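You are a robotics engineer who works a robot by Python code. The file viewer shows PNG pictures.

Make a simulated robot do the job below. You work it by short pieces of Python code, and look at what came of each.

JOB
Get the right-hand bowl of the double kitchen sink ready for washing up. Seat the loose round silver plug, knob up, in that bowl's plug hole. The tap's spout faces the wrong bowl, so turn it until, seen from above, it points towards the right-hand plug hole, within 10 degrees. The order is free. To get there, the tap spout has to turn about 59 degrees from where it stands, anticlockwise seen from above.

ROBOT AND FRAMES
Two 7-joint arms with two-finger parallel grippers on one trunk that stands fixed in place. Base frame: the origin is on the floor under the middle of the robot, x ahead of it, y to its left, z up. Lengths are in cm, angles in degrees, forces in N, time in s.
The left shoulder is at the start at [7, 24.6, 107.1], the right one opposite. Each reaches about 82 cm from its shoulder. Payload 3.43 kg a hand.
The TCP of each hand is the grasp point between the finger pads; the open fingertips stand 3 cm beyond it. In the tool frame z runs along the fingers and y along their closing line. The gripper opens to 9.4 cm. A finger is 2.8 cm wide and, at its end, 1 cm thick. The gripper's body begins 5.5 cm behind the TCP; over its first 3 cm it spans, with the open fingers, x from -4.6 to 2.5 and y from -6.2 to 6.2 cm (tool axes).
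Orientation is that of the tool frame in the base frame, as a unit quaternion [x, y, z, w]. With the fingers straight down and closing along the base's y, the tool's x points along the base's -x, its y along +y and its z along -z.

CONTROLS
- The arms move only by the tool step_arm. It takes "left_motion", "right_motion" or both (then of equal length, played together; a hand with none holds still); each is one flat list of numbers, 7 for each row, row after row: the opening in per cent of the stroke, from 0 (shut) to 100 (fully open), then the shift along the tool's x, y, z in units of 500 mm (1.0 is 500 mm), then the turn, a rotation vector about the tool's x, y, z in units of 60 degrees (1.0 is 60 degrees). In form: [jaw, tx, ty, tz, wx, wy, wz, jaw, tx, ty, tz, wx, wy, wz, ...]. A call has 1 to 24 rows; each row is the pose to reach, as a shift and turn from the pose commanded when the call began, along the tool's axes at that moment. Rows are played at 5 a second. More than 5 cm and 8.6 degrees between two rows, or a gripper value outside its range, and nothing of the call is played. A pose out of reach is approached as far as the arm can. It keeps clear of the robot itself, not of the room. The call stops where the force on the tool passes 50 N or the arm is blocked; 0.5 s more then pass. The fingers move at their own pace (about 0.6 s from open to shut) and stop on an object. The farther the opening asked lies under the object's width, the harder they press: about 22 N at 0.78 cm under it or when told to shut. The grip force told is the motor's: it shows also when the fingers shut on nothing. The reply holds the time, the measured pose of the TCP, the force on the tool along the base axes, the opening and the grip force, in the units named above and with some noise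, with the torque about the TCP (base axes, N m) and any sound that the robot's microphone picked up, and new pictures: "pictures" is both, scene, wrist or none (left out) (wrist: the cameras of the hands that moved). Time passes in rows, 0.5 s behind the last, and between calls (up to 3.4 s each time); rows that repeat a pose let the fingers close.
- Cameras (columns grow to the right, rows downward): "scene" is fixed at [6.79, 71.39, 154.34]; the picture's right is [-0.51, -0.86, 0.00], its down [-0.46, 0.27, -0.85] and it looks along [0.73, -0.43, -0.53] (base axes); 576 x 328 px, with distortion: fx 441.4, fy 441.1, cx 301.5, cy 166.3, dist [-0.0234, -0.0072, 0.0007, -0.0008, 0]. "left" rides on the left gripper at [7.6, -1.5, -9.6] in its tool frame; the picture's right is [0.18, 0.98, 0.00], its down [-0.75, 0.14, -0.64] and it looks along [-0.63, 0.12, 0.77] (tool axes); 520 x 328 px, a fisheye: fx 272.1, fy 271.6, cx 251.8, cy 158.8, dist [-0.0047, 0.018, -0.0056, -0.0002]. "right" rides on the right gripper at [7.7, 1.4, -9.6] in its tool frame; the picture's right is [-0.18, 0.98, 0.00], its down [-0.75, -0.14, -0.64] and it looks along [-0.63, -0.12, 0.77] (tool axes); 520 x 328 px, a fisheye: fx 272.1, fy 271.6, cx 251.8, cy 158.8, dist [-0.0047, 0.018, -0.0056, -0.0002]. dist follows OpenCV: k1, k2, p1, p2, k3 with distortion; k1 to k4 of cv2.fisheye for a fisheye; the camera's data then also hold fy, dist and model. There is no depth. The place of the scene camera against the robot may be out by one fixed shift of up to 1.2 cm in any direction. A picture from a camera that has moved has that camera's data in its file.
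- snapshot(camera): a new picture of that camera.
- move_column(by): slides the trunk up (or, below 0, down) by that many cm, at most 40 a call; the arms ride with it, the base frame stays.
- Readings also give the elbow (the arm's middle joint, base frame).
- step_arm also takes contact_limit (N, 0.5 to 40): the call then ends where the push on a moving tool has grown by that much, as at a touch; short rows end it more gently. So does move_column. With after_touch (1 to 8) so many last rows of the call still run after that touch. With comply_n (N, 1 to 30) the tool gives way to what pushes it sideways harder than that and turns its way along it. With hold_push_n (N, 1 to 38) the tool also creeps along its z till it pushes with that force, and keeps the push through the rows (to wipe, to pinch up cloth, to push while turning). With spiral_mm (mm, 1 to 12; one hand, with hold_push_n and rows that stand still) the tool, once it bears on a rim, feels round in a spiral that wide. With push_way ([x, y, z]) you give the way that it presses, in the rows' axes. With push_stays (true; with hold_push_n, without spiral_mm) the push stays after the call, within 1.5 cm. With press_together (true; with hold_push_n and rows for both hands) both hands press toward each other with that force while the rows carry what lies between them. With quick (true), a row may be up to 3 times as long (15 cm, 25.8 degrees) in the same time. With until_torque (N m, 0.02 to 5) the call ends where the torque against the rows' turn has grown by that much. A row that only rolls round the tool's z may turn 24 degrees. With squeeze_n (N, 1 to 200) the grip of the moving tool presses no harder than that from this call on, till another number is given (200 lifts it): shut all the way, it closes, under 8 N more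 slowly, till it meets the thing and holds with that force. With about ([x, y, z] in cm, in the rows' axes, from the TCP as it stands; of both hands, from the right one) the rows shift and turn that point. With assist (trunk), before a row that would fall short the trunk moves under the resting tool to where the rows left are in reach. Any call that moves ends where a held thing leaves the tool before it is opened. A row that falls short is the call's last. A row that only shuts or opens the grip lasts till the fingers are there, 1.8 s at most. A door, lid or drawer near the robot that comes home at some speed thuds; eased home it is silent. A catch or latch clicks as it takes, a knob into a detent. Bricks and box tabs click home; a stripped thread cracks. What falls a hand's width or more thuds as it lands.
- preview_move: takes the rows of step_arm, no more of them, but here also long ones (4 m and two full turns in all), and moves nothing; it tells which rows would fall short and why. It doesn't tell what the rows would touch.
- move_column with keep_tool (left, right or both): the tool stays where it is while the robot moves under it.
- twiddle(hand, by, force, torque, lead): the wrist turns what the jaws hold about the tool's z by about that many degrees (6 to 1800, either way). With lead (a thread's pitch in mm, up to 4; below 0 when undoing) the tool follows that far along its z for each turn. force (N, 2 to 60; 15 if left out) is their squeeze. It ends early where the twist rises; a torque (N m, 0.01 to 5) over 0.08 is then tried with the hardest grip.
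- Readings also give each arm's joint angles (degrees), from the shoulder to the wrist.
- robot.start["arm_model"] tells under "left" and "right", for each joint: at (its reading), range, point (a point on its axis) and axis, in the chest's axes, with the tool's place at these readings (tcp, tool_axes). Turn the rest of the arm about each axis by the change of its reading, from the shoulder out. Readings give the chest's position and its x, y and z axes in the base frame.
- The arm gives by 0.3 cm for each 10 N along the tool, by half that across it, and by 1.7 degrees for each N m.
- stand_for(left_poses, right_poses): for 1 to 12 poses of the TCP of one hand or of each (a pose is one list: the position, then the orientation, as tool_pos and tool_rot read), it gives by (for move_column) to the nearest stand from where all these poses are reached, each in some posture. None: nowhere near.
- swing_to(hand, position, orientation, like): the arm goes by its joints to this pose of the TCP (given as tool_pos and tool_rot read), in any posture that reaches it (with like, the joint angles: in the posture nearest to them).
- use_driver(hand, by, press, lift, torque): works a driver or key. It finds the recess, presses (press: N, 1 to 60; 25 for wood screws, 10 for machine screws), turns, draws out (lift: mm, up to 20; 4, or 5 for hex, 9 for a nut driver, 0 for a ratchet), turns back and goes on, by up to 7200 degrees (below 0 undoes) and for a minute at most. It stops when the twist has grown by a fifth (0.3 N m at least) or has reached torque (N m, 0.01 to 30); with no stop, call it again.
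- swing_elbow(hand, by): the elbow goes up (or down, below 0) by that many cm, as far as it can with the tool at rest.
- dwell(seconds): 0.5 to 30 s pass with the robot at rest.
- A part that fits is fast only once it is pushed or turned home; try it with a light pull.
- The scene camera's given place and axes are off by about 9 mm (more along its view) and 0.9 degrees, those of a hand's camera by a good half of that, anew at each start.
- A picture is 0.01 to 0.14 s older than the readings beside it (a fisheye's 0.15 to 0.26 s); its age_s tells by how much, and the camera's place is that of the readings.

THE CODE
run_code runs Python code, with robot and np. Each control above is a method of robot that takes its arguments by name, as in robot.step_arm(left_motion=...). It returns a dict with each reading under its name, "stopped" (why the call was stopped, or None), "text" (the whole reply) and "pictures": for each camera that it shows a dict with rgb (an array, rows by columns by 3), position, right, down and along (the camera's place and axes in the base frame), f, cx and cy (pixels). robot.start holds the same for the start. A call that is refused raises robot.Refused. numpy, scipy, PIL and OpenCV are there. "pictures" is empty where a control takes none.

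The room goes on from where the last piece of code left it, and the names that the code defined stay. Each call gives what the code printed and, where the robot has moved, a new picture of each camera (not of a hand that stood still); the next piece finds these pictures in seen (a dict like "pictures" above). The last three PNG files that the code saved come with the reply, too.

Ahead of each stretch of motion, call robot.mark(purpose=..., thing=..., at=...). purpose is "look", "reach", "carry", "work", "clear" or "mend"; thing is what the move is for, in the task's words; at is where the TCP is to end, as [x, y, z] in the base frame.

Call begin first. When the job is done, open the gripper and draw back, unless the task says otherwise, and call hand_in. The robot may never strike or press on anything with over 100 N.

Request:
begin()

```text
The code runs in /workdir/runs/start0.
clock: 0.0
left_tool_pos: [32.9, 48.65, 119.84]
left_tool_rot: [0.001, 1.0, 0.0, 0.0]
left_ft_force: [1.2, -0.2, 0.1]
left_wrist_torque: [0.04, -0.01, -0.02]
left_opening: 9.38
left_finger_force: 0.0
left_joint angles: [169.5, -11.8, -57.3, 93.4, 51.0, -110.5, -20.8]
left_elbow: [13.78, 21.06, 135.14]
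right_tool_pos: [55.83, 0.36, 118.43]
right_tool_rot: [0.0, 1.0, 0.0, 0.0]
right_ft_force: [-0.2, 0.3, -0.5]
right_wrist_torque: [0.0, -0.01, 0.02]
right_opening: 9.41
right_finger_force: 0.0
right_joint angles: [132.1, -17.5, 32.7, 21.4, 39.9, -140.2, 83.8]
right_elbow: [28.48, -14.28, 123.37]
trunk travel left (down, up): [-65.1, 18.9]
chest position: [-0.03, 0.13, 107.55]
chest axes: [[1.0, 0.0, -0.0001], [0.0, 1.0, -0.0001], [0.0001, 0.0001, 1.0]]
at 0 s; pictures: scene, right, left
```

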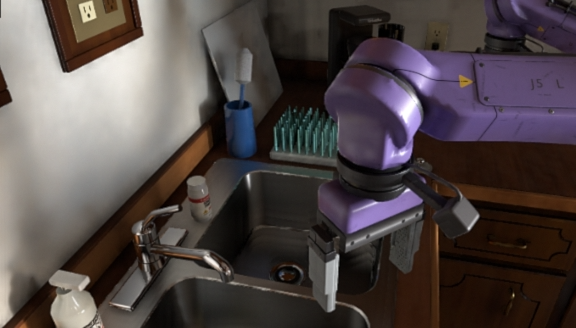

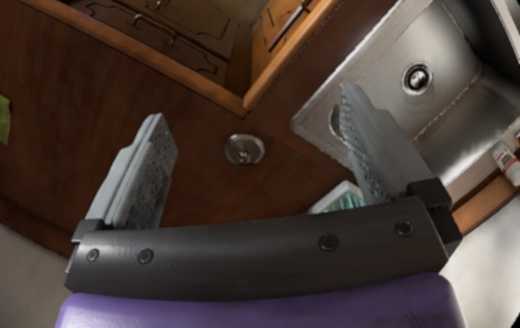

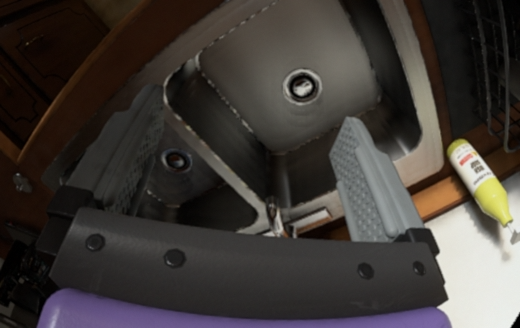

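```python
from PIL import Image
import cv2, json
S=robot.start
print(S.keys())
for k,p in S['pictures'].items():
    print(k,{a:(b if a!='rgb' else b.shape) for a,b in p.items()})
    Image.fromarray(p['rgb']).resize((p['rgb'].shape[1]*3,p['rgb'].shape[0]*3),Image.LANCZOS).save(f's_{k}.png')
print(S['arm_model'])
```

```text
dict_keys(['stopped', 'text', 'clock', 'left_tool_pos', 'left_tool_rot', 'left_ft_force', 'left_wrist_torque', 'left_opening', 'left_finger_force', 'left_joint angles', 'left_elbow', 'right_tool_pos', 'right_tool_rot', 'right_ft_force', 'right_wrist_torque', 'right_opening', 'right_finger_force', 'right_joint angles', 'right_elbow', 'trunk travel left (down, up)', 'chest position', 'chest axes', 'pictures', 'arm_model'])
scene {'position': array([  6.79,  71.39, 154.34]), 'right': array([-0.5067, -0.8622,  0.    ]), 'down': array([-0.4554,  0.2676, -0.8491]), 'along': array([ 0.732 , -0.4302, -0.5283]), 'f': 441.4, 'cx': 301.5, 'cy': 166.3, 'fy': 441.1, 'dist': array([-0.0234, -0.0072,  0.0007, -0.0008,  0.    ]), 'model': 'radial', 'age_s': 0.064, 'rgb': (328, 576, 3)}
right {'position': array([ 48.15,   1.8 , 128.07]), 'right': array([1.855e-01, 9.827e-01, 3.000e-04]), 'down': array([ 0.7534, -0.1424,  0.642 ]), 'along': array([ 0.6308, -0.1189, -0.7667]), 'f': 272.1, 'cx': 251.8, 'cy': 158.8, 'fy': 271.6, 'dist': array([-0.0047,  0.018 , -0.0056, -0.0002]), 'model': 'fisheye', 'age_s': 0.227, 'rgb': (328, 520, 3)}
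left {'position': array([ 25.28,  47.13, 129.55]), 'right': array([-0.1839,  0.983 , -0.0015]), 'down': array([0.7527, 0.1419, 0.6428]), 'along': array([ 0.6321,  0.117 , -0.766 ]), 'f': 272.1, 'cx': 251.8, 'cy': 158.8, 'fy': 271.6, 'dist': array([-0.0047,  0.018 , -0.0056, -0.0002]), 'model': 'fisheye', 'age_s': 0.253, 'rgb': (328, 520, 3)}
{'left': {'at': [169.52, -11.8, -57.28, 93.37, 51.01, -110.53, -20.78], 'range': [[-66.0, 170.0], [-23.0, 147.0], [-147.0, 147.0], [2.0, 144.0], [-164.0, 164.0], [-164.0, 164.0], [-172.0, 172.0]], 'point': [[6.99, 17.69, -0.39], [6.99, 24.61, -0.39], [8.53, 22.83, 7.97], [13.81, 21.13, 27.69], [20.34, 29.59, 30.71], [32.88, 48.56, 31.03], [32.88, 48.57, 25.53]], 'axis': [[0.0, -1.0, -0.0001], [-0.9833, 0.0, 0.1818], [-0.178, 0.2047, -0.9625], [-0.8072, 0.5291, 0.2618], [-0.5514, -0.8341, -0.0144], [0.3058, -0.8104, 0.4997], [-0.0012, -0.0011, 1.0]], 'slides': [False, False, False, False, False, False, False], 'tcp': [32.9, 48.58, 12.03], 'tool_axes': [[-1.0, 0.0009, -0.0012], [0.0009, 1.0, 0.001], [0.0012, 0.0011, -1.0]]}, 'right': {'at': [132.08, -17.53, 32.74, 21.44, 39.91, -140.23, 83.84], 'range': [[-66.0, 170.0], [-23.0, 147.0], [-147.0, 147.0], [2.0, 144.0], [-164.0, 164.0], [-164.0, 164.0], [-172.0, 172.0]], 'point': [[6.99, -17.72, -0.39], [6.99, -24.64, -0.4], [13.13, -22.03, 5.16], [28.79, -14.39, 15.93], [37.12, -10.47, 22.15], [55.78, 0.19, 29.58], [55.79, 0.19, 24.08]], 'axis': [[0.0, -1.0, -0.0001], [0.6702, 0.0001, -0.7422], [0.7077, 0.3011, 0.6391], [-0.5505, 0.802, 0.2317], [0.8206, 0.4688, 0.3269], [0.8614, -0.0927, -0.4994], [0.0009, 0.0, -1.0]], 'slides': [False, False, False, False, False, False, False], 'tcp': [55.8, 0.19, 10.58], 'tool_axes': [[-1.0, -0.0003, -0.0009], [-0.0003, 1.0, 0.0], [0.0009, 0.0, -1.0]]}}
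at 0 s; pictures: s_scene.png, s_right.png, s_left.png
```

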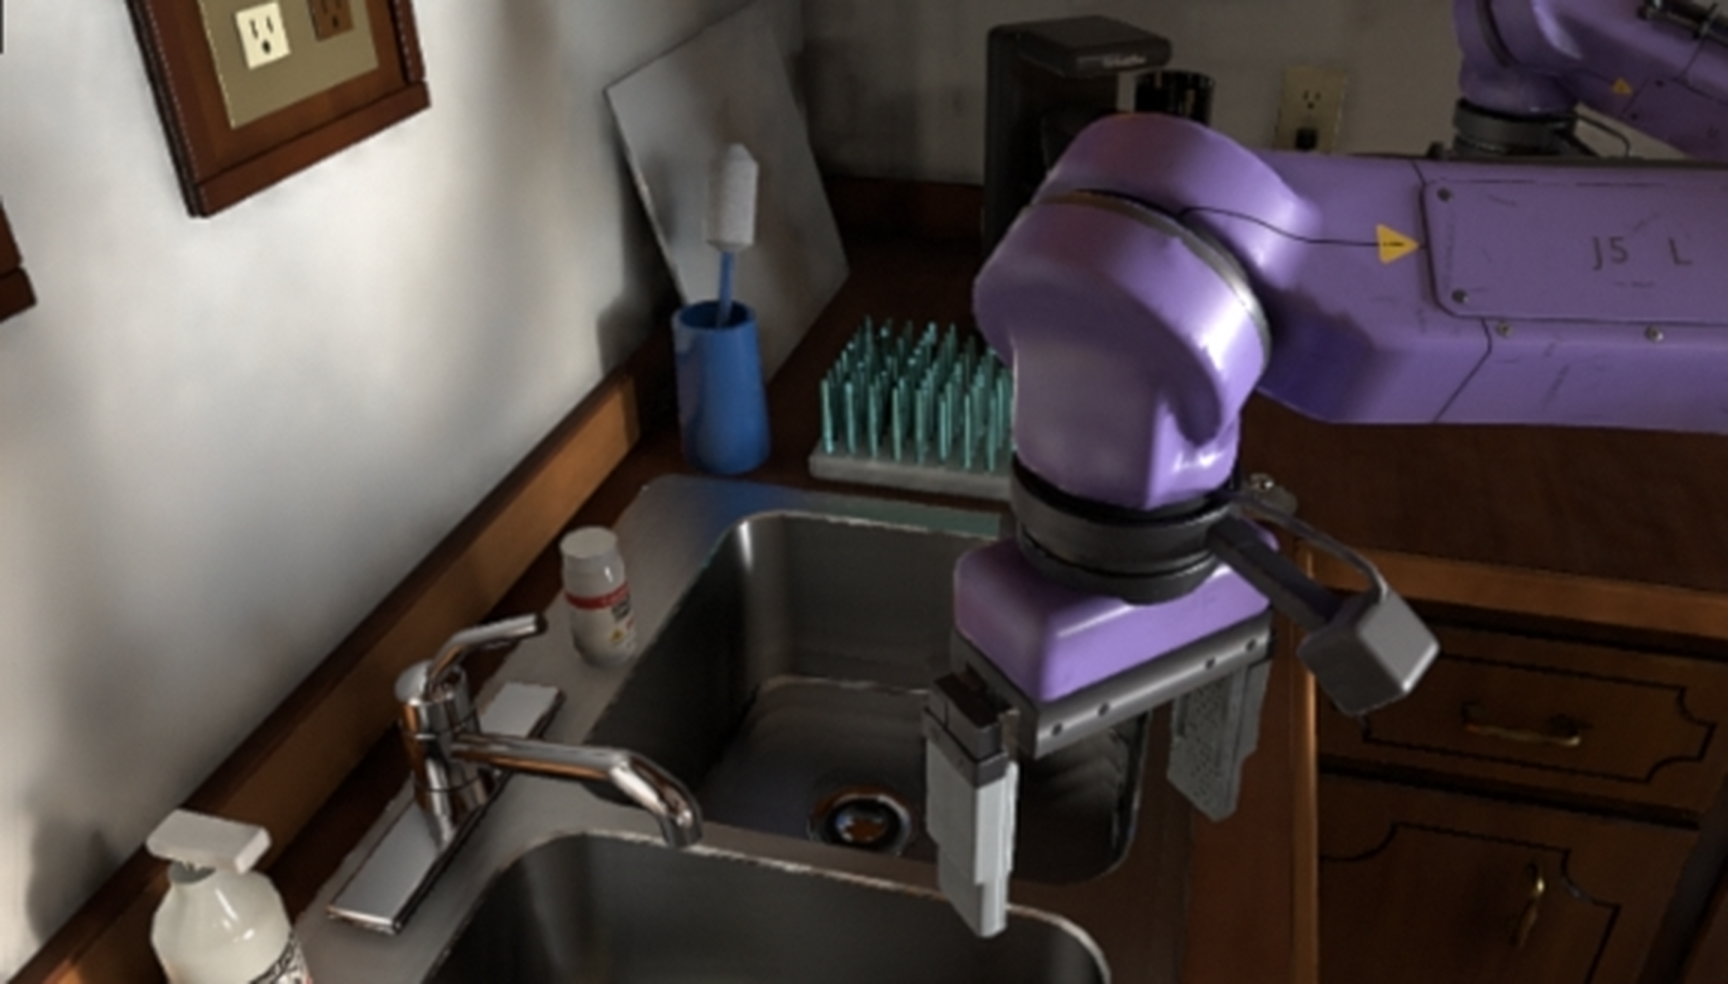

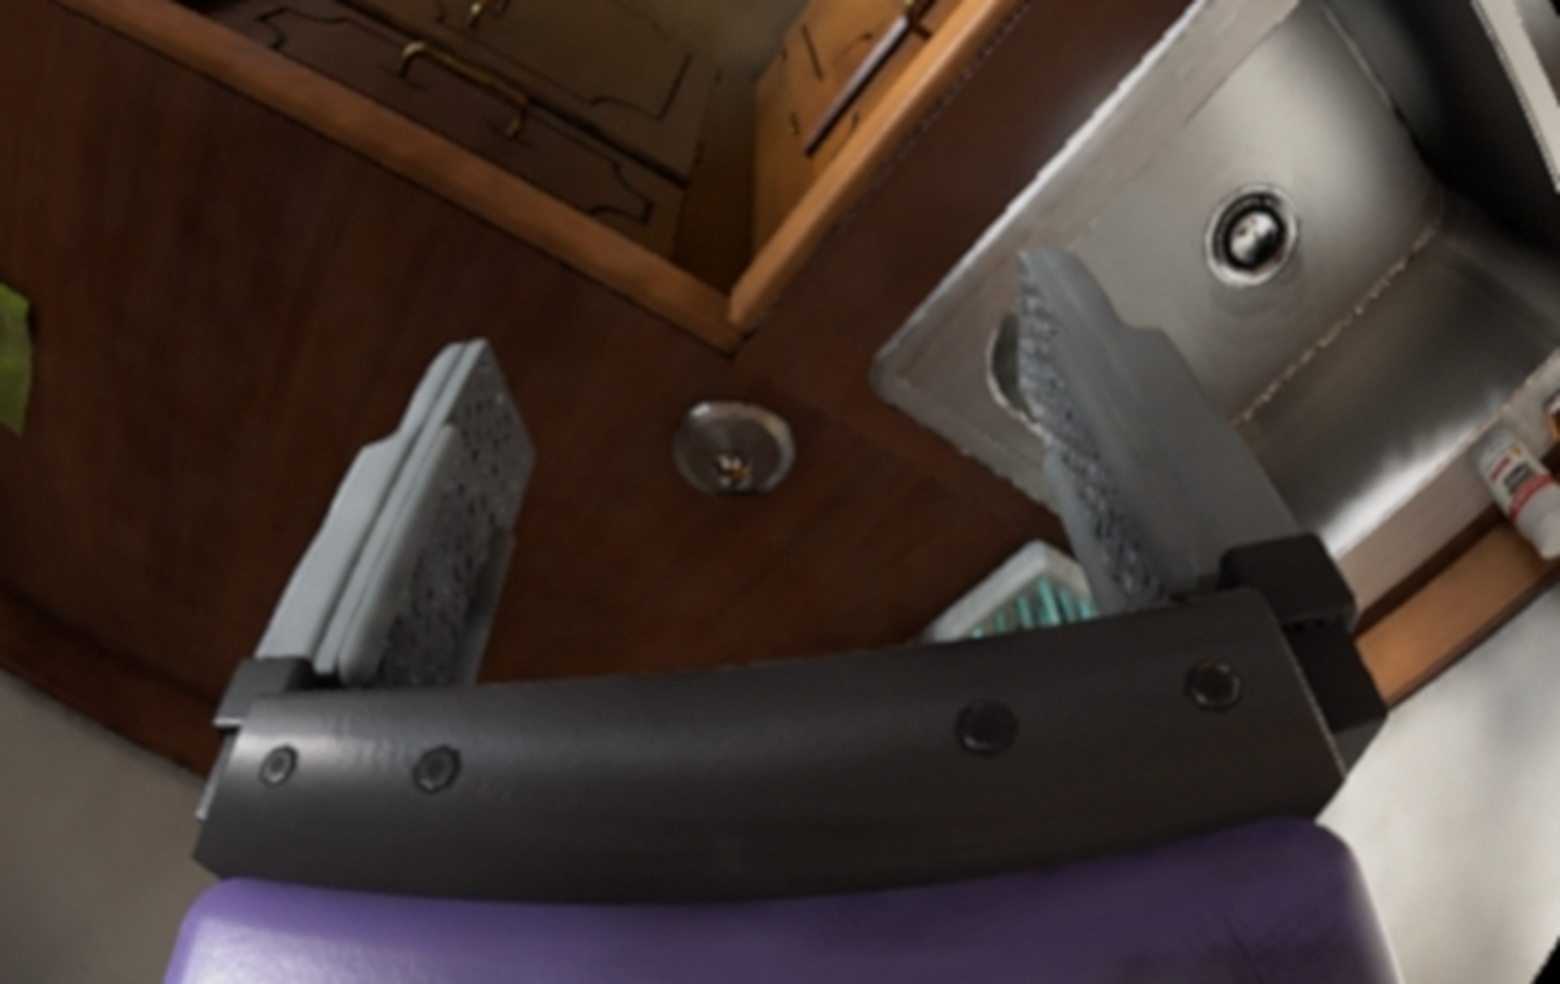

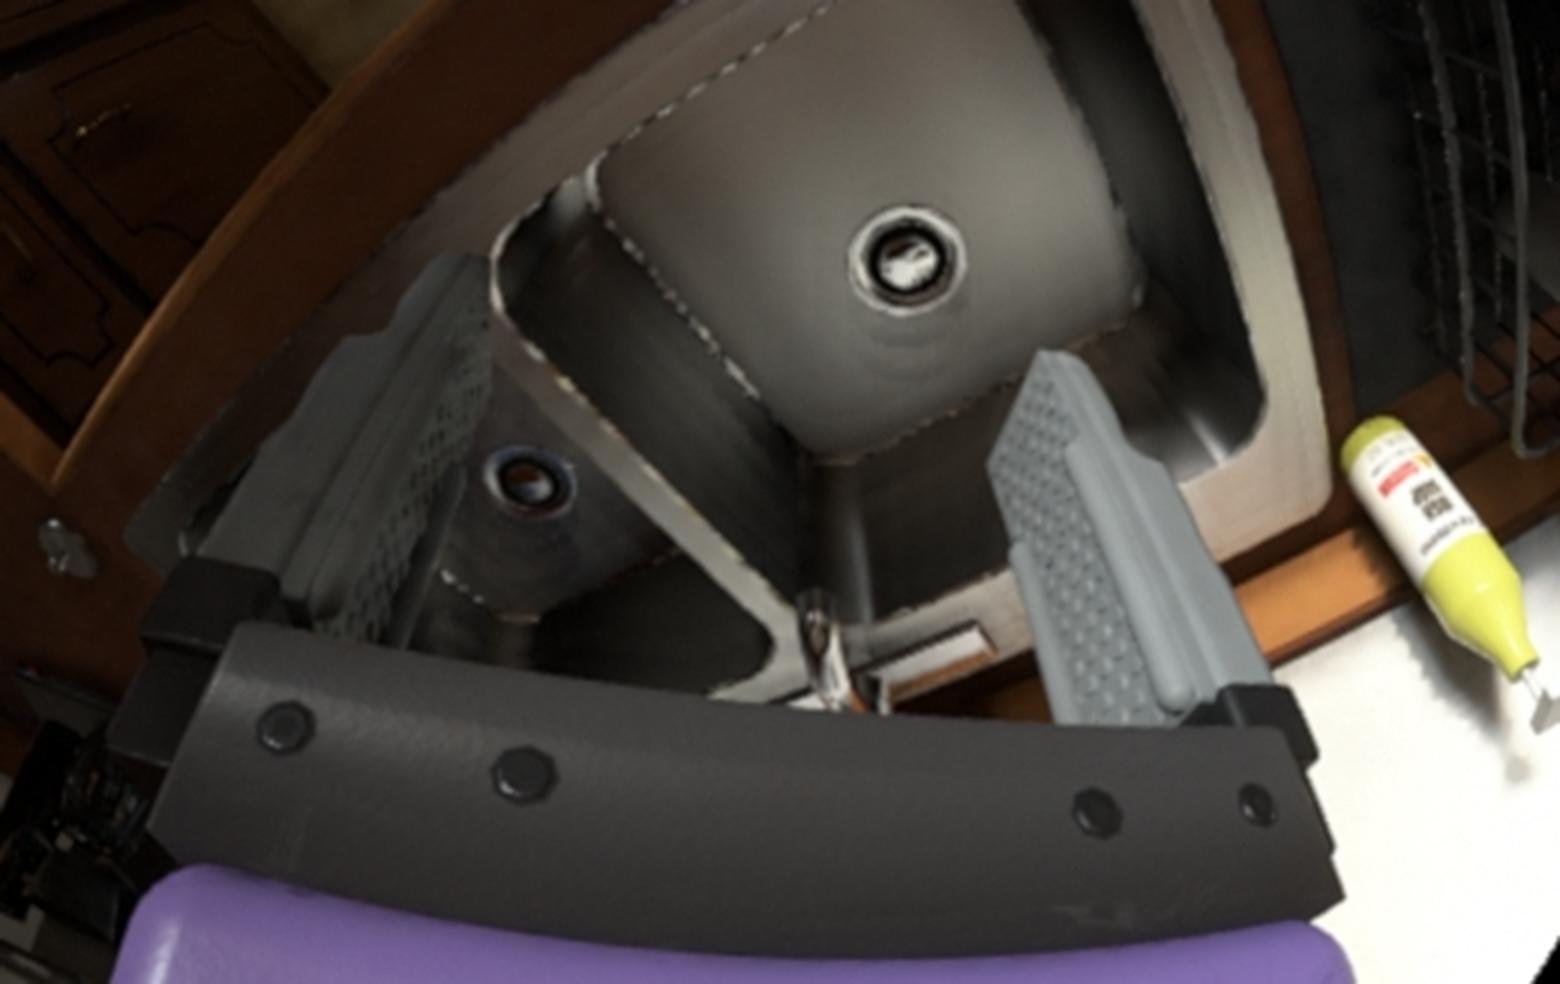

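```python
from scipy.spatial.transform import Rotation as R
from scipy.optimize import least_squares
def Kof(p): return np.array([[p['f'],0,p['cx']],[0,p['fy'],p['cy']],[0,0,1.]])
def Rc(p): return np.array([p['right'],p['down'],p['along']],float).T
def ray(p,uv):
    a=np.array(uv,float).reshape(1,1,2)
    if p['model']=='fisheye': n=cv2.fisheye.undistortPoints(a,Kof(p),np.array(p['dist'],float))
    else: n=cv2.undistortPoints(a,Kof(p),np.array(p['dist'],float))
    d=Rc(p)@np.array([n[0,0,0],n[0,0,1],1]); return np.array(p['position'],float),d/np.linalg.norm(d)
def proj(p,X):
    X=np.array(X,float).reshape(-1,3); c=(X-p['position'])@Rc(p)
    if p['model']=='fisheye':
        r=np.hypot(c[:,0],c[:,1]); th=np.arctan2(r,c[:,2]); k=p['dist']
        td=th*(1+k[0]*th**2+k[1]*th**4+k[2]*th**6+k[3]*th**8); s=td/np.maximum(r,1e-9)
        return np.c_[p['f']*c[:,0]*s+p['cx'],p['fy']*c[:,1]*s+p['cy']]
    return cv2.projectPoints(c,np.zeros(3),np.zeros(3),Kof(p),np.array(p['dist'],float))[0][:,0]
def onz(p,uv,z):
    o,d=ray(p,uv); return o+d*(z-o[2])/d[2]
def tri(obs):
    A=np.zeros((3,3));b=np.zeros(3);rs=[ray(p,uv) for p,uv in obs]
    for o,d in rs:
        M=np.eye(3)-np.outer(d,d);A+=M;b+=M@o
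    X=np.linalg.solve(A,b)
    return X,[round(float(np.linalg.norm(np.cross(X-o,d))),2) for o,d in rs]
def avg(cam,n=6):
    ps=[robot.snapshot(camera=cam)['pictures'][cam] for _ in range(n)]
    p=dict(ps[-1]); p['rgb']=np.mean([q['rgb'].astype(float) for q in ps],0)
    for k in ['position','right','down','along']: p[k]=np.mean([q[k] for q in ps],0)
    return p
def crop(p,box,name,s=8,gamma=0.7,pts=None,grid=10):
    x0,y0,x1,y1=box
    im=(255*(np.clip(p['rgb'],0,255)/255.)**gamma).astype(np.uint8)[y0:y1,x0:x1]
    im=cv2.resize(im,None,fx=s,fy=s,interpolation=cv2.INTER_CUBIC)
    for x in range(-(-x0//grid)*grid,x1,grid):
        X=int((x-x0+.5)*s); cv2.line(im,(X,0),(X,8),(255,255,0),1); cv2.putText(im,str(x),(X-12,20),0,0.4,(255,255,0),1)
    for y in range(-(-y0//grid)*grid,y1,grid):
        Y=int((y-y0+.5)*s); cv2.line(im,(0,Y),(8,Y),(255,255,0),1); cv2.putText(im,str(y),(10,Y+4),0,0.4,(255,255,0),1)
    if pts is not None:
        for u,v in pts: cv2.circle(im,(int((u-x0+.5)*s),int((v-y0+.5)*s)),2,(0,255,0),-1)
    Image.fromarray(im).save(name)
P0={c:avg(c) for c in ['scene','left','right']}
print(robot.snapshot(camera='scene')['text'])
crop(P0['right'],(210,120,280,180),'a.png',14)
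crop(P0['scene'],(95,190,255,320),'b.png',8)
crop(P0['scene'],(395,140,455,190),'c.png',14)
print('plug',tri([(P0['right'],(244,155.5)),(P0['scene'],(420.5,161)),(P0['left'],(17,181))]))
print('R hole',tri([(P0['right'],(417,78)),(P0['scene'],(286.5,274)),(P0['left'],(176,160.5))]))
```

```text
taken
plug (array([74.30576047, -4.64201987, 94.67732093]), [0.39, 1.11, 1.47])
R hole (array([74.57229954, 35.55018024, 75.59151672]), [0.06, 0.37, 0.32])
at 0 s; pictures: a.png, b.png, c.png
```

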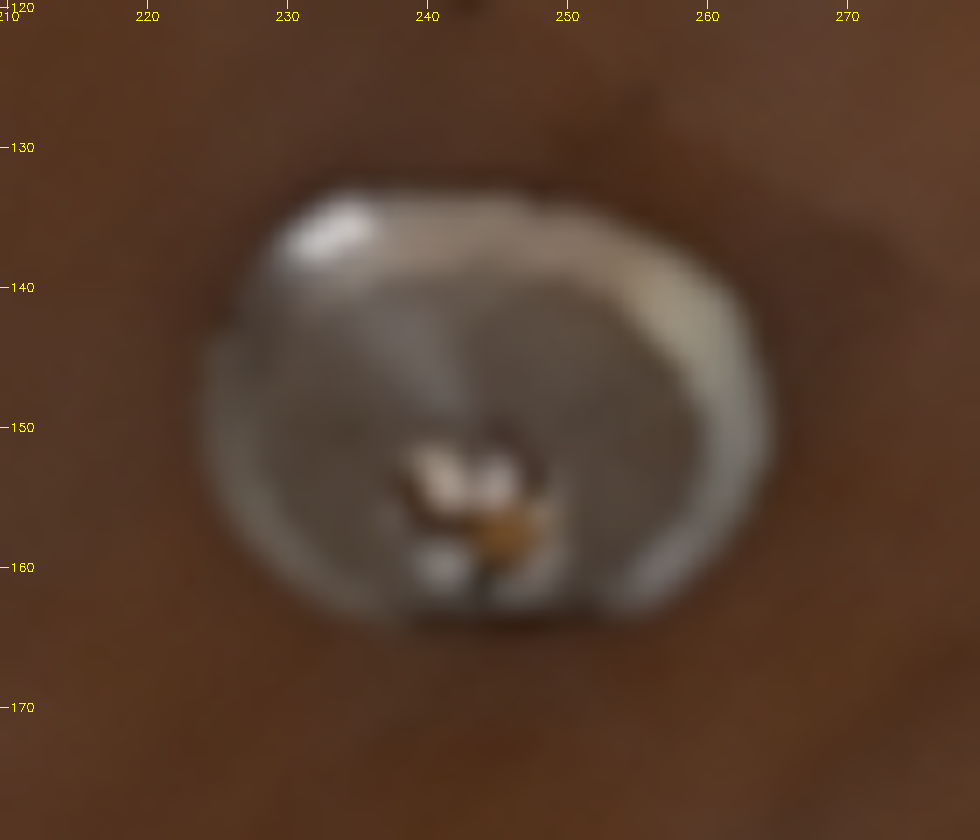

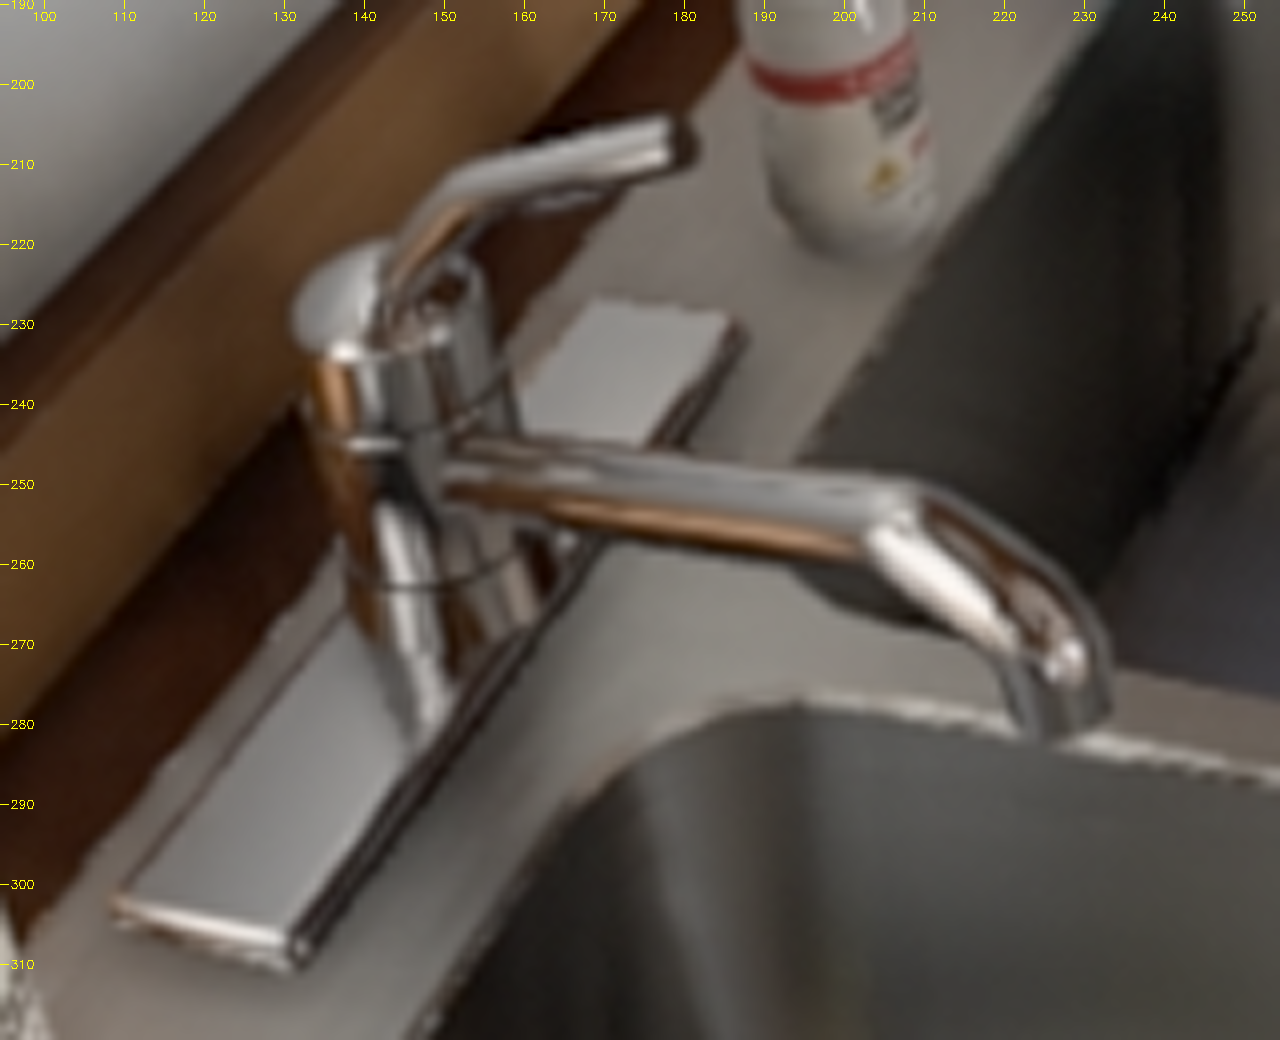

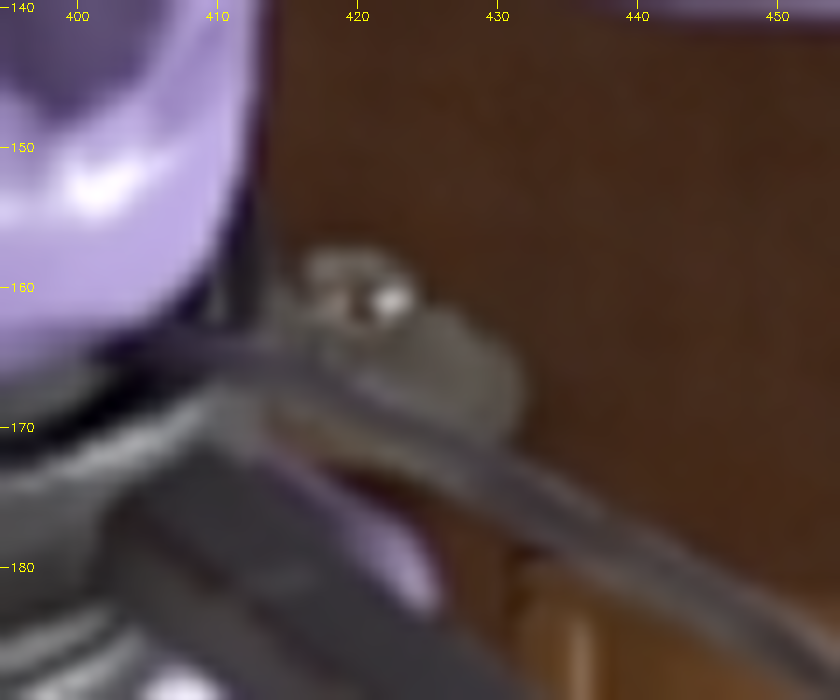

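```python
def rect(p,z,xr=(20,110),yr=(-30,100),s=7,gamma=0.65,step=10):
    xs=np.arange(xr[1],xr[0],-1/s); ys=np.arange(yr[1],yr[0],-1/s)
    Y,X=np.meshgrid(ys,xs); Pw=np.c_[X.ravel(),Y.ravel(),np.full(X.size,z)]
    uv=proj(p,Pw); c=(Pw-p['position'])@Rc(p)
    bad=(c[:,2]<1) if p['model']!='fisheye' else (c[:,2]<-5)
    if p['model']!='fisheye': bad|=np.hypot(c[:,0],c[:,1])>1.0*c[:,2]
    uv[bad]=-10
    uv=uv.reshape(*X.shape,2).astype(np.float32)
    im=(255*(np.clip(p['rgb'],0,255)/255.)**gamma).astype(np.uint8)
    o=cv2.remap(im,uv[...,0],uv[...,1],cv2.INTER_CUBIC)
    for x in np.arange(np.ceil(xr[0]/step)*step,xr[1],step):
        for y in np.arange(np.ceil(yr[0]/step)*step,yr[1],step):
            cv2.drawMarker(o,(int(round((yr[1]-y)*s)),int(round((xr[1]-x)*s))),(0,255,0),0,5,1)
        cv2.putText(o,'%g'%x,(2,int((xr[1]-x)*s)),0,0.45,(255,255,0),1)
    for y in np.arange(np.ceil(yr[0]/step)*step,yr[1],step): cv2.putText(o,'%g'%y,(int((yr[1]-y)*s)-8,12),0,0.45,(255,255,0),1)
    return o
for c in P0: Image.fromarray(rect(P0[c],92,xr=(10,115),s=8)).save(f'r_{c}.png')
```

```text
at 0 s; pictures: r_scene.png, r_left.png, r_right.png
```

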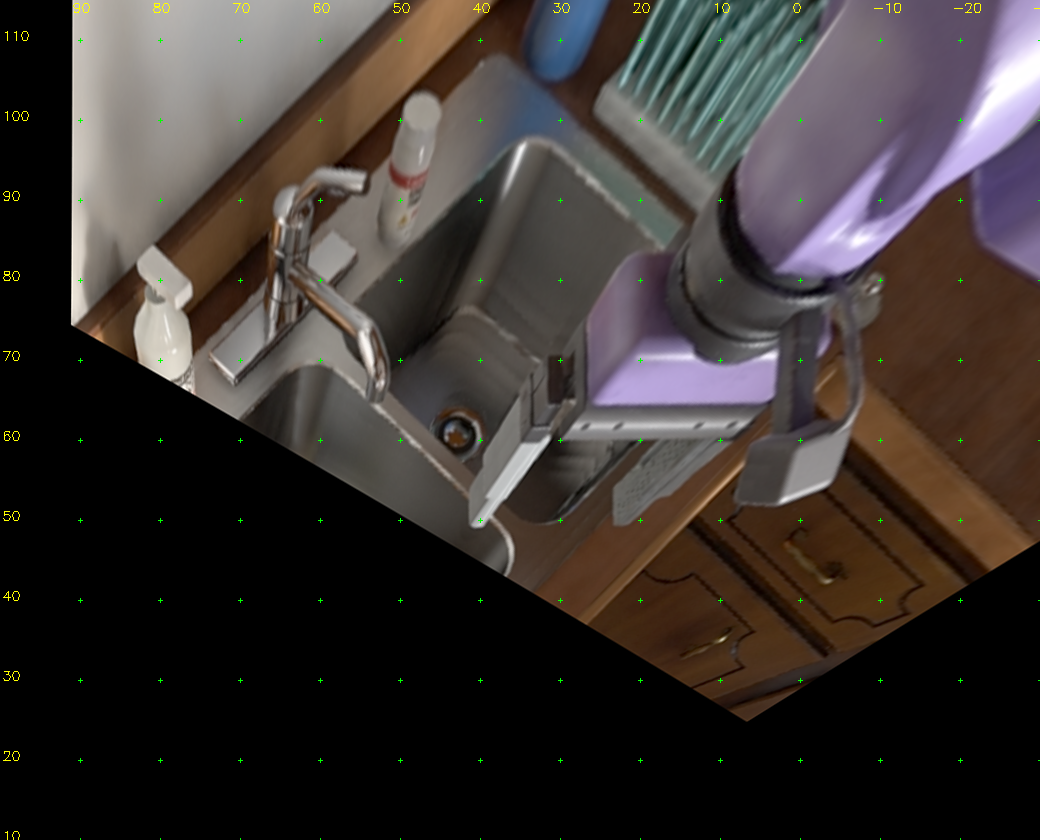

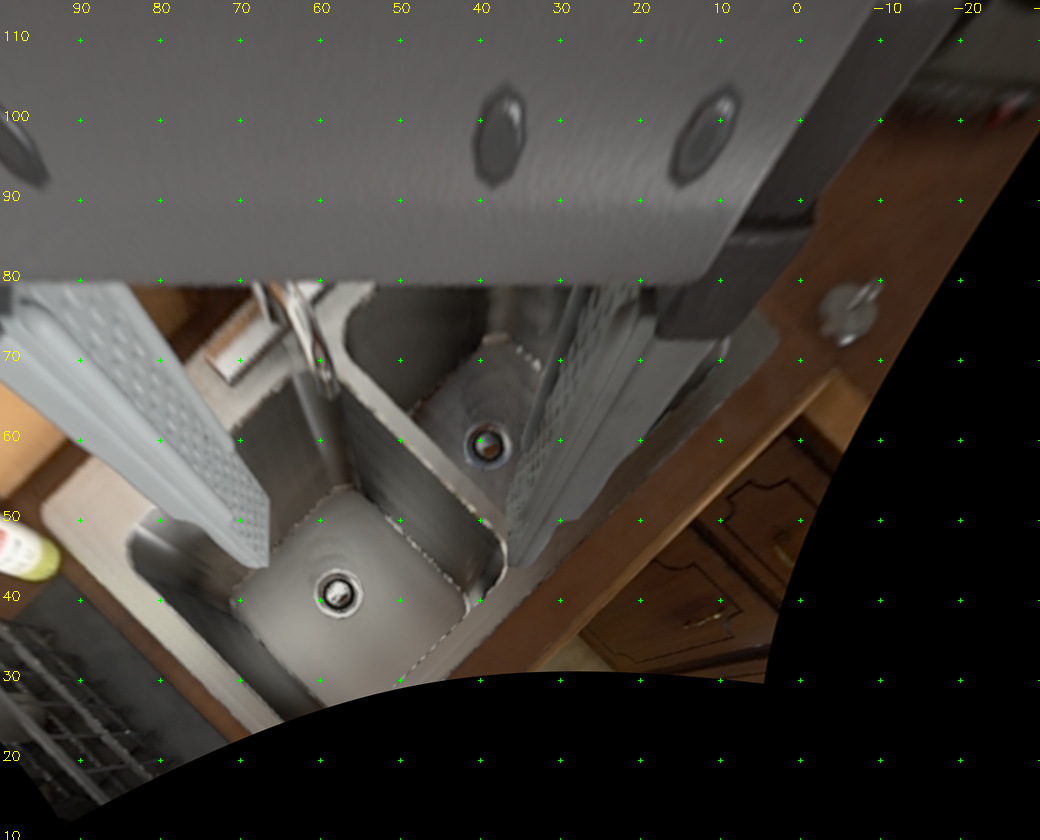

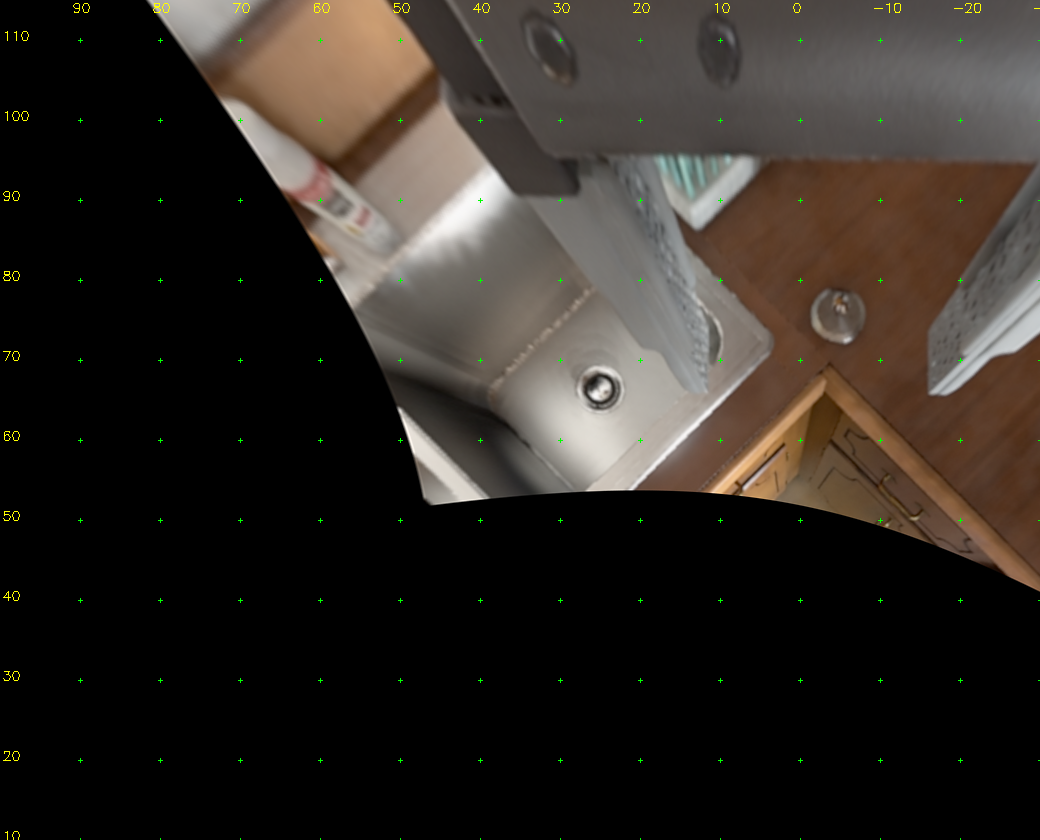

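```python
crop(P0['left'],(0,155,60,210),'a.png',14)
crop(P0['left'],(270,55,335,120),'b.png',14)
crop(P0['left'],(235,185,345,245),'c.png',10)
print('tip',tri([(P0['scene'],(227,279)),(P0['left'],(272,201))]))
print('plate corner',tri([(P0['scene'],(131.5,307)),(P0['left'],(325,208))]),tri([(P0['scene'],(109,302)),(P0['left'],(330,217))]))
print('L hole',onz(P0['left'],(302.3,86.5),75.6))
def ori(az,tilt,roll=0):
    # fingers lean away from the robot along azimuth az
    R0=R.from_quat([0,1,0,0])
    return R.from_euler('z',az,degrees=True)*R.from_euler('y',-tilt,degrees=True)*R0*R.from_euler('z',roll,degrees=True)
for name,pt,az in [('plug',[75,-4.7,94.5],-23),('hole',[74.6,35.6,77.5],9)]:
  for roll in [0,180]:
    for t in [20,25,30,35,40,45]:
        o=ori(az,t,roll); p=np.array(pt)-2*o.as_matrix()[:,2]
        r=robot.stand_for(left_poses=[list(p)+list(o.as_quat())])
        print(name,roll,t,r['text'][:200])
```

```text
tip (array([ 56.38775608,  56.10577831, 101.52181914]), [0.05, 0.05])
plate corner (array([66.05887784, 70.60409543, 93.37795797]), [0.22, 0.22]) (array([70.33334364, 73.83815925, 92.22805017]), [0.23, 0.23])
L hole [47.51373645 62.39436478 75.6       ]
plug 0 20 by: None
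plug 0 25 by: None
plug 0 30 by: None
plug 0 35 by: None
plug 0 40 by: None
plug 0 45 by: None
plug 180 20 by: None
plug 180 25 by: None
plug 180 30 by: None
plug 180 35 by: None
plug 180 40 by: None
plug 180 45 by: 0.0
hole 0 20 by: None
hole 0 25 by: None
hole 0 30 by: -10.0
hole 0 35 by: -10.0
hole 0 40 by: -10.0
hole 0 45 by: -10.0
hole 180 20 by: None
hole 180 25 by: None
hole 180 30 by: -10.0
hole 180 35 by: -10.0
hole 180 40 by: -10.0
hole 180 45 by: -10.0
at 0 s; pictures: scene, a.png, b.png, c.png
```

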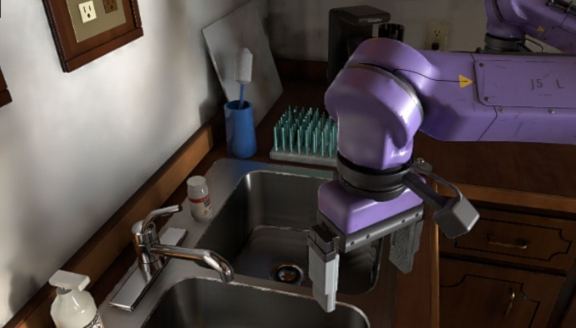

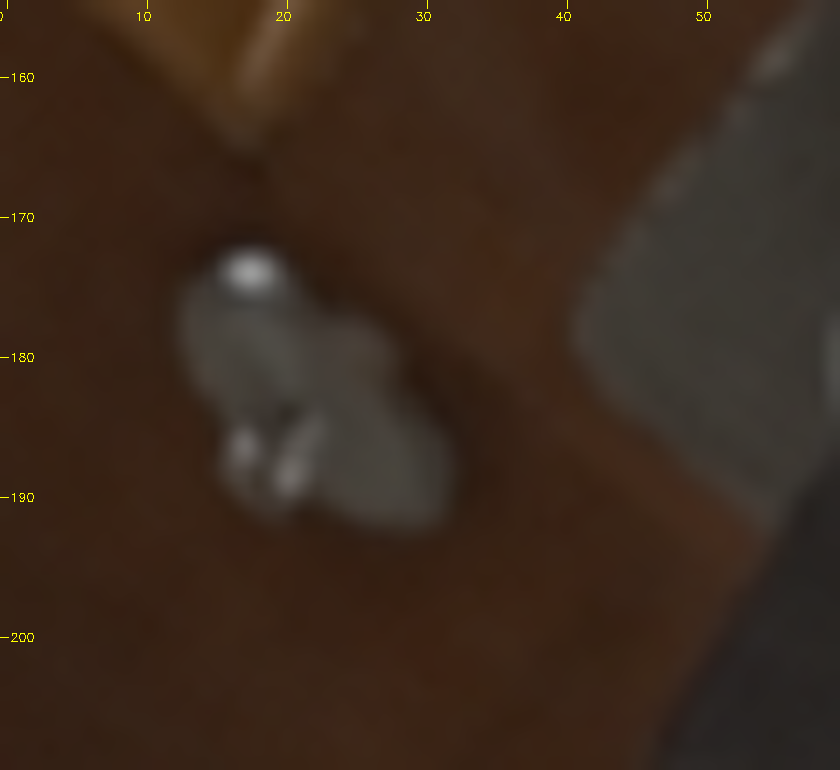

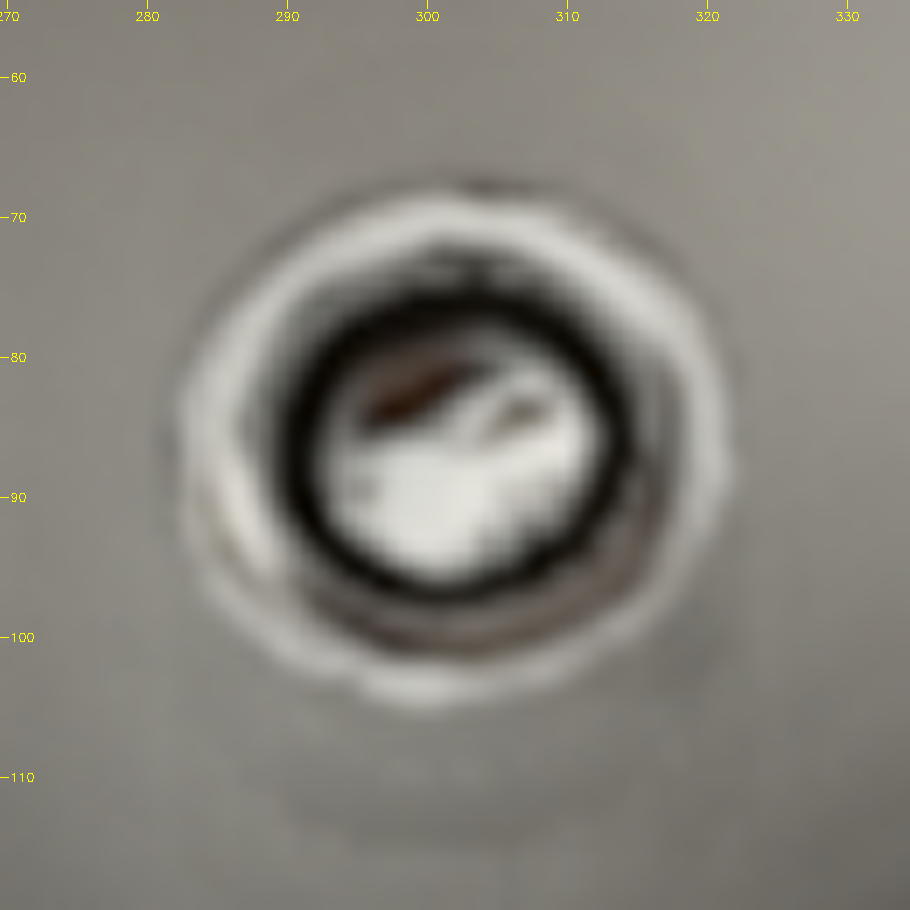

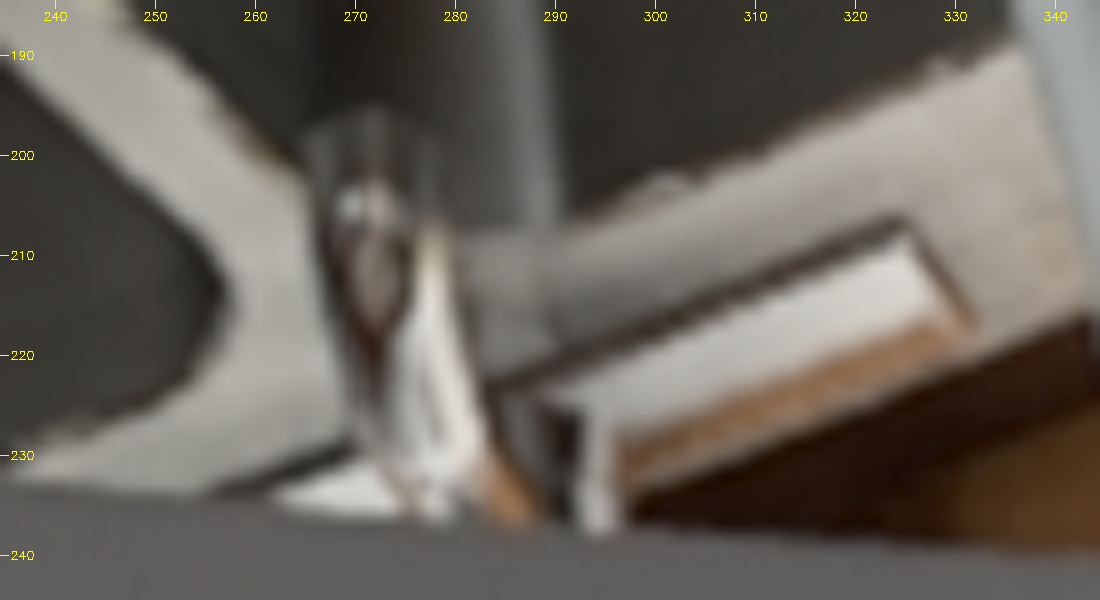

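```python
AM=S['arm_model']
def fk(h,q,cz=107.55):
    m=AM[h]; T=np.eye(4); pts=[];axs=[]
    for i in range(7):
        p=np.array(m['point'][i]);a=np.array(m['axis'][i]);a=a/np.linalg.norm(a)
        pts.append(T[:3,:3]@p+T[:3,3]);axs.append(T[:3,:3]@a)
        Ri=R.from_rotvec(a*np.radians(q[i]-m['at'][i])).as_matrix()
        Ti=np.eye(4);Ti[:3,:3]=Ri;Ti[:3,3]=p-Ri@p;T=T@Ti
    off=np.array([0,0.1,cz+0.25])
    return T[:3,:3]@np.array(m['tcp'])+T[:3,3]+off,T[:3,:3]@np.array(m['tool_axes']).T,np.array(pts)+off,np.array(axs)
def ik(h,p,o,q0,cz=107.55,w=0.002,mar=1):
    rg=np.array(AM[h]['range']);q0=np.clip(q0,rg[:,0]+mar+.01,rg[:,1]-mar-.01)
    def f(q):
        P,M,_,_=fk(h,q,cz); return np.r_[P-p,20*(R.from_matrix(M)*o.inv()).as_rotvec(),w*(q-q0)]
    r=least_squares(f,q0,bounds=(rg[:,0]+mar,rg[:,1]-mar),max_nfev=60)
    return r.x,np.linalg.norm(r.fun[:6])
np.set_printoptions(precision=2,suppress=True,linewidth=160)
print('knob',tri([(P0['right'],(244,157)),(P0['scene'],(420,160)),(P0['left'],(18.3,188))]))
print('disc',tri([(P0['right'],(244.3,148.7)),(P0['scene'],(419.5,166.5)),(P0['left'],(22,183))]))
rng=np.random.default_rng(0);rg=np.array(AM['left']['range'])
for name,pt,azs,czs in [('plug',[74.2,-4.5,95.5],[-23,-35],[107.55]),('hole',[74.6,35.6,77.5],[9],[107.55,117])]:
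  for az in azs:
   for cz in czs:
    for t in [35,40,45]:
        o=ori(az,t,180); p=np.array(pt)-2*o.as_matrix()[:,2]
        sols=[ik('left',p,o,np.r_[90,-10,rng.uniform(-100,100),30,rng.uniform(-150,150,3)],cz) for _ in range(5)]
        sols.sort(key=lambda s:s[1])
        print(name,az,cz,t)
        for q,e in sols[:3]: print('   ',q.round(0),round(e,2),fk('left',q,cz)[2][[3,5]].ravel())
```

```text
knob (array([74.89, -4.47, 95.15]), [0.2, 0.63, 0.43])
disc (array([74.72, -4.39, 93.32]), [0.24, 0.58, 0.35])
plug -23 107.55 35
    [ 103.   -7.   68.   34.  -57.  -64. -145.] 0.0 [ 34.96  18.49 112.51  63.11   0.19 112.71]
    [ 107.   -9.   54.   34.  -42.  -59. -148.] 0.0 [ 34.5   17.72 113.86  63.11   0.19 112.71]
    [108. -10.  51.  34. 110.  58.  -0.] 0.0 [ 34.38  17.53 114.13  63.11   0.21 112.7 ]
plug -23 107.55 40
    [100.   0.  78.  45.  73.  60.  11.] 0.0 [ 35.63  21.83 111.75  61.78   0.78 111.59]
    [116. -11.  33.  45. 133.  42.   5.] 0.0 [ 33.25  17.41 117.63  61.78   0.78 111.59]
    [124. -22.   5.  52.  31. -33. 171.] 1.84 [ 30.88  13.6  119.77  61.43   2.86 110.89]
plug -23 107.55 45
    [  91.    5.   93.   53.  -96.  -63. -131.] 0.0 [ 36.08  24.21 108.28  60.53   1.29 110.35]
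    [ 124.  -20.   13.   53.    5.  -27. -171.] 0.01 [ 31.11  14.3  119.94  60.53   1.29 110.36]
    [125. -22.   7.  56.  26. -25. 171.] 1.01 [ 30.51  13.51 120.39  60.48   2.48 110.02]
plug -35 107.55 35
    [112. -16.  22.  31. 159.  55. -28.] 0.0 [ 33.63  15.79 115.03  64.33   2.41 112.7 ]
    [110. -12.  34.  31. 143.  56. -24.] 0.0 [ 34.08  16.85 114.57  64.33   2.41 112.7 ]
    [114. -22.   0.  33.  37. -54. 171.] 0.29 [ 32.67  13.85 115.75  64.18   2.69 112.57]
plug -35 107.55 40
    [115. -10.  31.  43. 152.  42. -21.] 0.0 [ 33.61  18.19 117.21  63.14   3.24 111.59]
    [118. -16.  16.  43.  17. -41. 171.] 0.0 [ 32.71  15.95 117.85  63.14   3.23 111.59]
    [119. -22.   2.  43.  39. -43. 163.] 0.0 [ 31.88  13.77 117.81  63.14   3.23 111.59]
plug -35 107.55 45
    [122. -21.   5.  51.  42. -33. 152.] 0.0 [ 31.34  14.17 119.38  62.04   4.01 110.36]
    [ 122.  -18.   10.   51. -163.   31.  -40.] 0.0 [ 31.7   15.16 119.46  62.03   4.02 110.35]
    [ 123.  -22.    3.   51. -151.   33.  -46.] 0.0 [ 31.17  13.74 119.32  62.03   4.02 110.35]
hole 9 107.55 35
    [ 84. -20. -76.  56. -86.  51. -52.] 0.0 [ 34.92  17.28 103.94  62.7   33.71  94.7 ]
    [ 85. -20. -75.  56. -86.  51. -52.] 0.0 [ 34.92  17.29 103.98  62.7   33.71  94.7 ]
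    [ 103.   27.   31.   56.  -61.  -30. -135.] 0.0 [ 33.42  36.39 110.9   62.71  33.7   94.7 ]
hole 9 107.55 40
    [101. -13. -40.  62.  99. -28. 132.] 0.0 [ 35.56  20.07 110.5   61.28  33.49  93.59]
    [ 92. -20. -59.  62. 116. -38. 138.] 0.0 [ 35.12  17.25 106.99  61.28  33.49  93.59]
    [ 105.   27.   28.   62.  -78.  -23. -121.] 0.0 [ 33.19  36.63 111.72  61.27  33.48  93.59]
hole 9 107.55 45
    [110.   9.  -3.  66.   8.   1. 171.] 0.0 [ 34.87  29.36 114.34  59.94  33.27  92.36]
    [110.   9.  -2.  66.  18.   1. 161.] 0.0 [ 34.86  29.45 114.34  59.94  33.27  92.36]
    [110.   9.  -3.  66.   8.   1. 171.] 0.0 [ 34.87  29.37 114.34  59.94  33.27  92.36]
hole 9 117 35
    [ 89.  17.  21.  40. 132.  20.  18.] 0.0 [ 34.9   32.23 113.46  62.7   33.72  94.7 ]
    [  89.    1.  -20.   40. -142.   20.  -29.] 0.0 [ 35.85  26.4  113.48  62.71  33.71  94.7 ]
    [  88.   19.   27.   40.  -47.  -22. -147.] 0.01 [ 34.66  32.93 113.15  62.71  33.7   94.71]
hole 9 117 40
    [ 85.  -9. -43.  46. -89.  23. -59.] 0.0 [ 35.6   22.28 112.11  61.26  33.48  93.58]
    [63. 33. 99. 46. 42. 41. 29.] 0.0 [ 30.25  38.09 105.59  61.27  33.49  93.59]
    [ 61.  33. 104.  46.  39.  42.  26.] 0.01 [ 29.97  37.96 104.88  61.27  33.49  93.59]
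hole 9 117 45
    [  93.    8.   -3.   51.  -19.    4. -161.] 0.0 [ 35.74  28.91 115.22  59.94  33.27  92.35]
    [62. 35. 97. 51. 33. 36. 41.] 0.0 [ 29.51  39.08 105.31  59.94  33.28  92.35]
    [  63.   35.   95.   51. -128.  -36. -120.] 0.0 [ 29.61  39.1  105.52  59.94  33.27  92.35]
at 0 s; pictures: none, as the robot has not moved
```

```python
for roll in [0,180]:
    for t in [25,30,35,40]:
        o=ori(23,t,roll); p=np.array([74.8,4.7,95.2])-2*o.as_matrix()[:,2]
        print('mirror',roll,t,robot.stand_for(right_poses=[list(p)+list(o.as_quat())])['text'])
# finger shape in the tool frame
def toolcam(p,pos,rot):
    M=R.from_quat(rot).as_matrix(); q=dict(p)
    q['position']=M.T@(p['position']-np.array(pos))
    for k in ['right','down','along']: q[k]=M.T@p[k]
    return q
TC=toolcam(P0['left'],S['left_tool_pos'],S['left_tool_rot'])
print(TC['position'],Rc(TC))
def ony(p,uv,y):
    o,d=ray(p,uv); return o+d*(y-o[1])/d[1]
for uv in [(346,117),(329,154),(337,181),(352,240)]: print('R',uv,ony(TC,uv,4.69))
for uv in [(163,86),(163.5,122),(152,160),(128,215)]: print('L',uv,ony(TC,uv,-4.69))
pts=proj(TC,[[x,y,z] for y in(-4.69,4.69) for x,z in [(0,3),(0,2),(0,1),(0,0),(1.4,0),(-1.4,0),(.5,3),(-.5,3)]])
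crop(P0['left'],(315,105,435,245),'a.png',7,pts=pts)
crop(P0['left'],(60,75,180,215),'b.png',7,gamma=0.5,pts=pts)
```

```text
mirror 0 25 by: None
mirror 0 30 by: None
mirror 0 35 by: None
mirror 0 40 by: None
mirror 180 25 by: None
mirror 180 30 by: None
mirror 180 35 by: None
mirror 180 40 by: None
[ 7.62 -1.54 -9.71] [[ 0.19 -0.75 -0.63]
 [ 0.98  0.14  0.12]
 [ 0.   -0.64  0.77]]
R (346, 117) [1.53 4.69 2.26]
R (329, 154) [-1.11  4.69  2.33]
R (337, 181) [-1.18  4.69  0.15]
R (352, 240) [-1.35  4.69 -3.46]
L (163, 86) [ 1.86 -4.69  1.63]
L (163.5, 122) [-0.29 -4.69  1.79]
L (152, 160) [-1.   -4.69 -0.41]
L (128, 215) [-0.74 -4.69 -3.92]
at 0 s; pictures: scene, a.png, b.png
```

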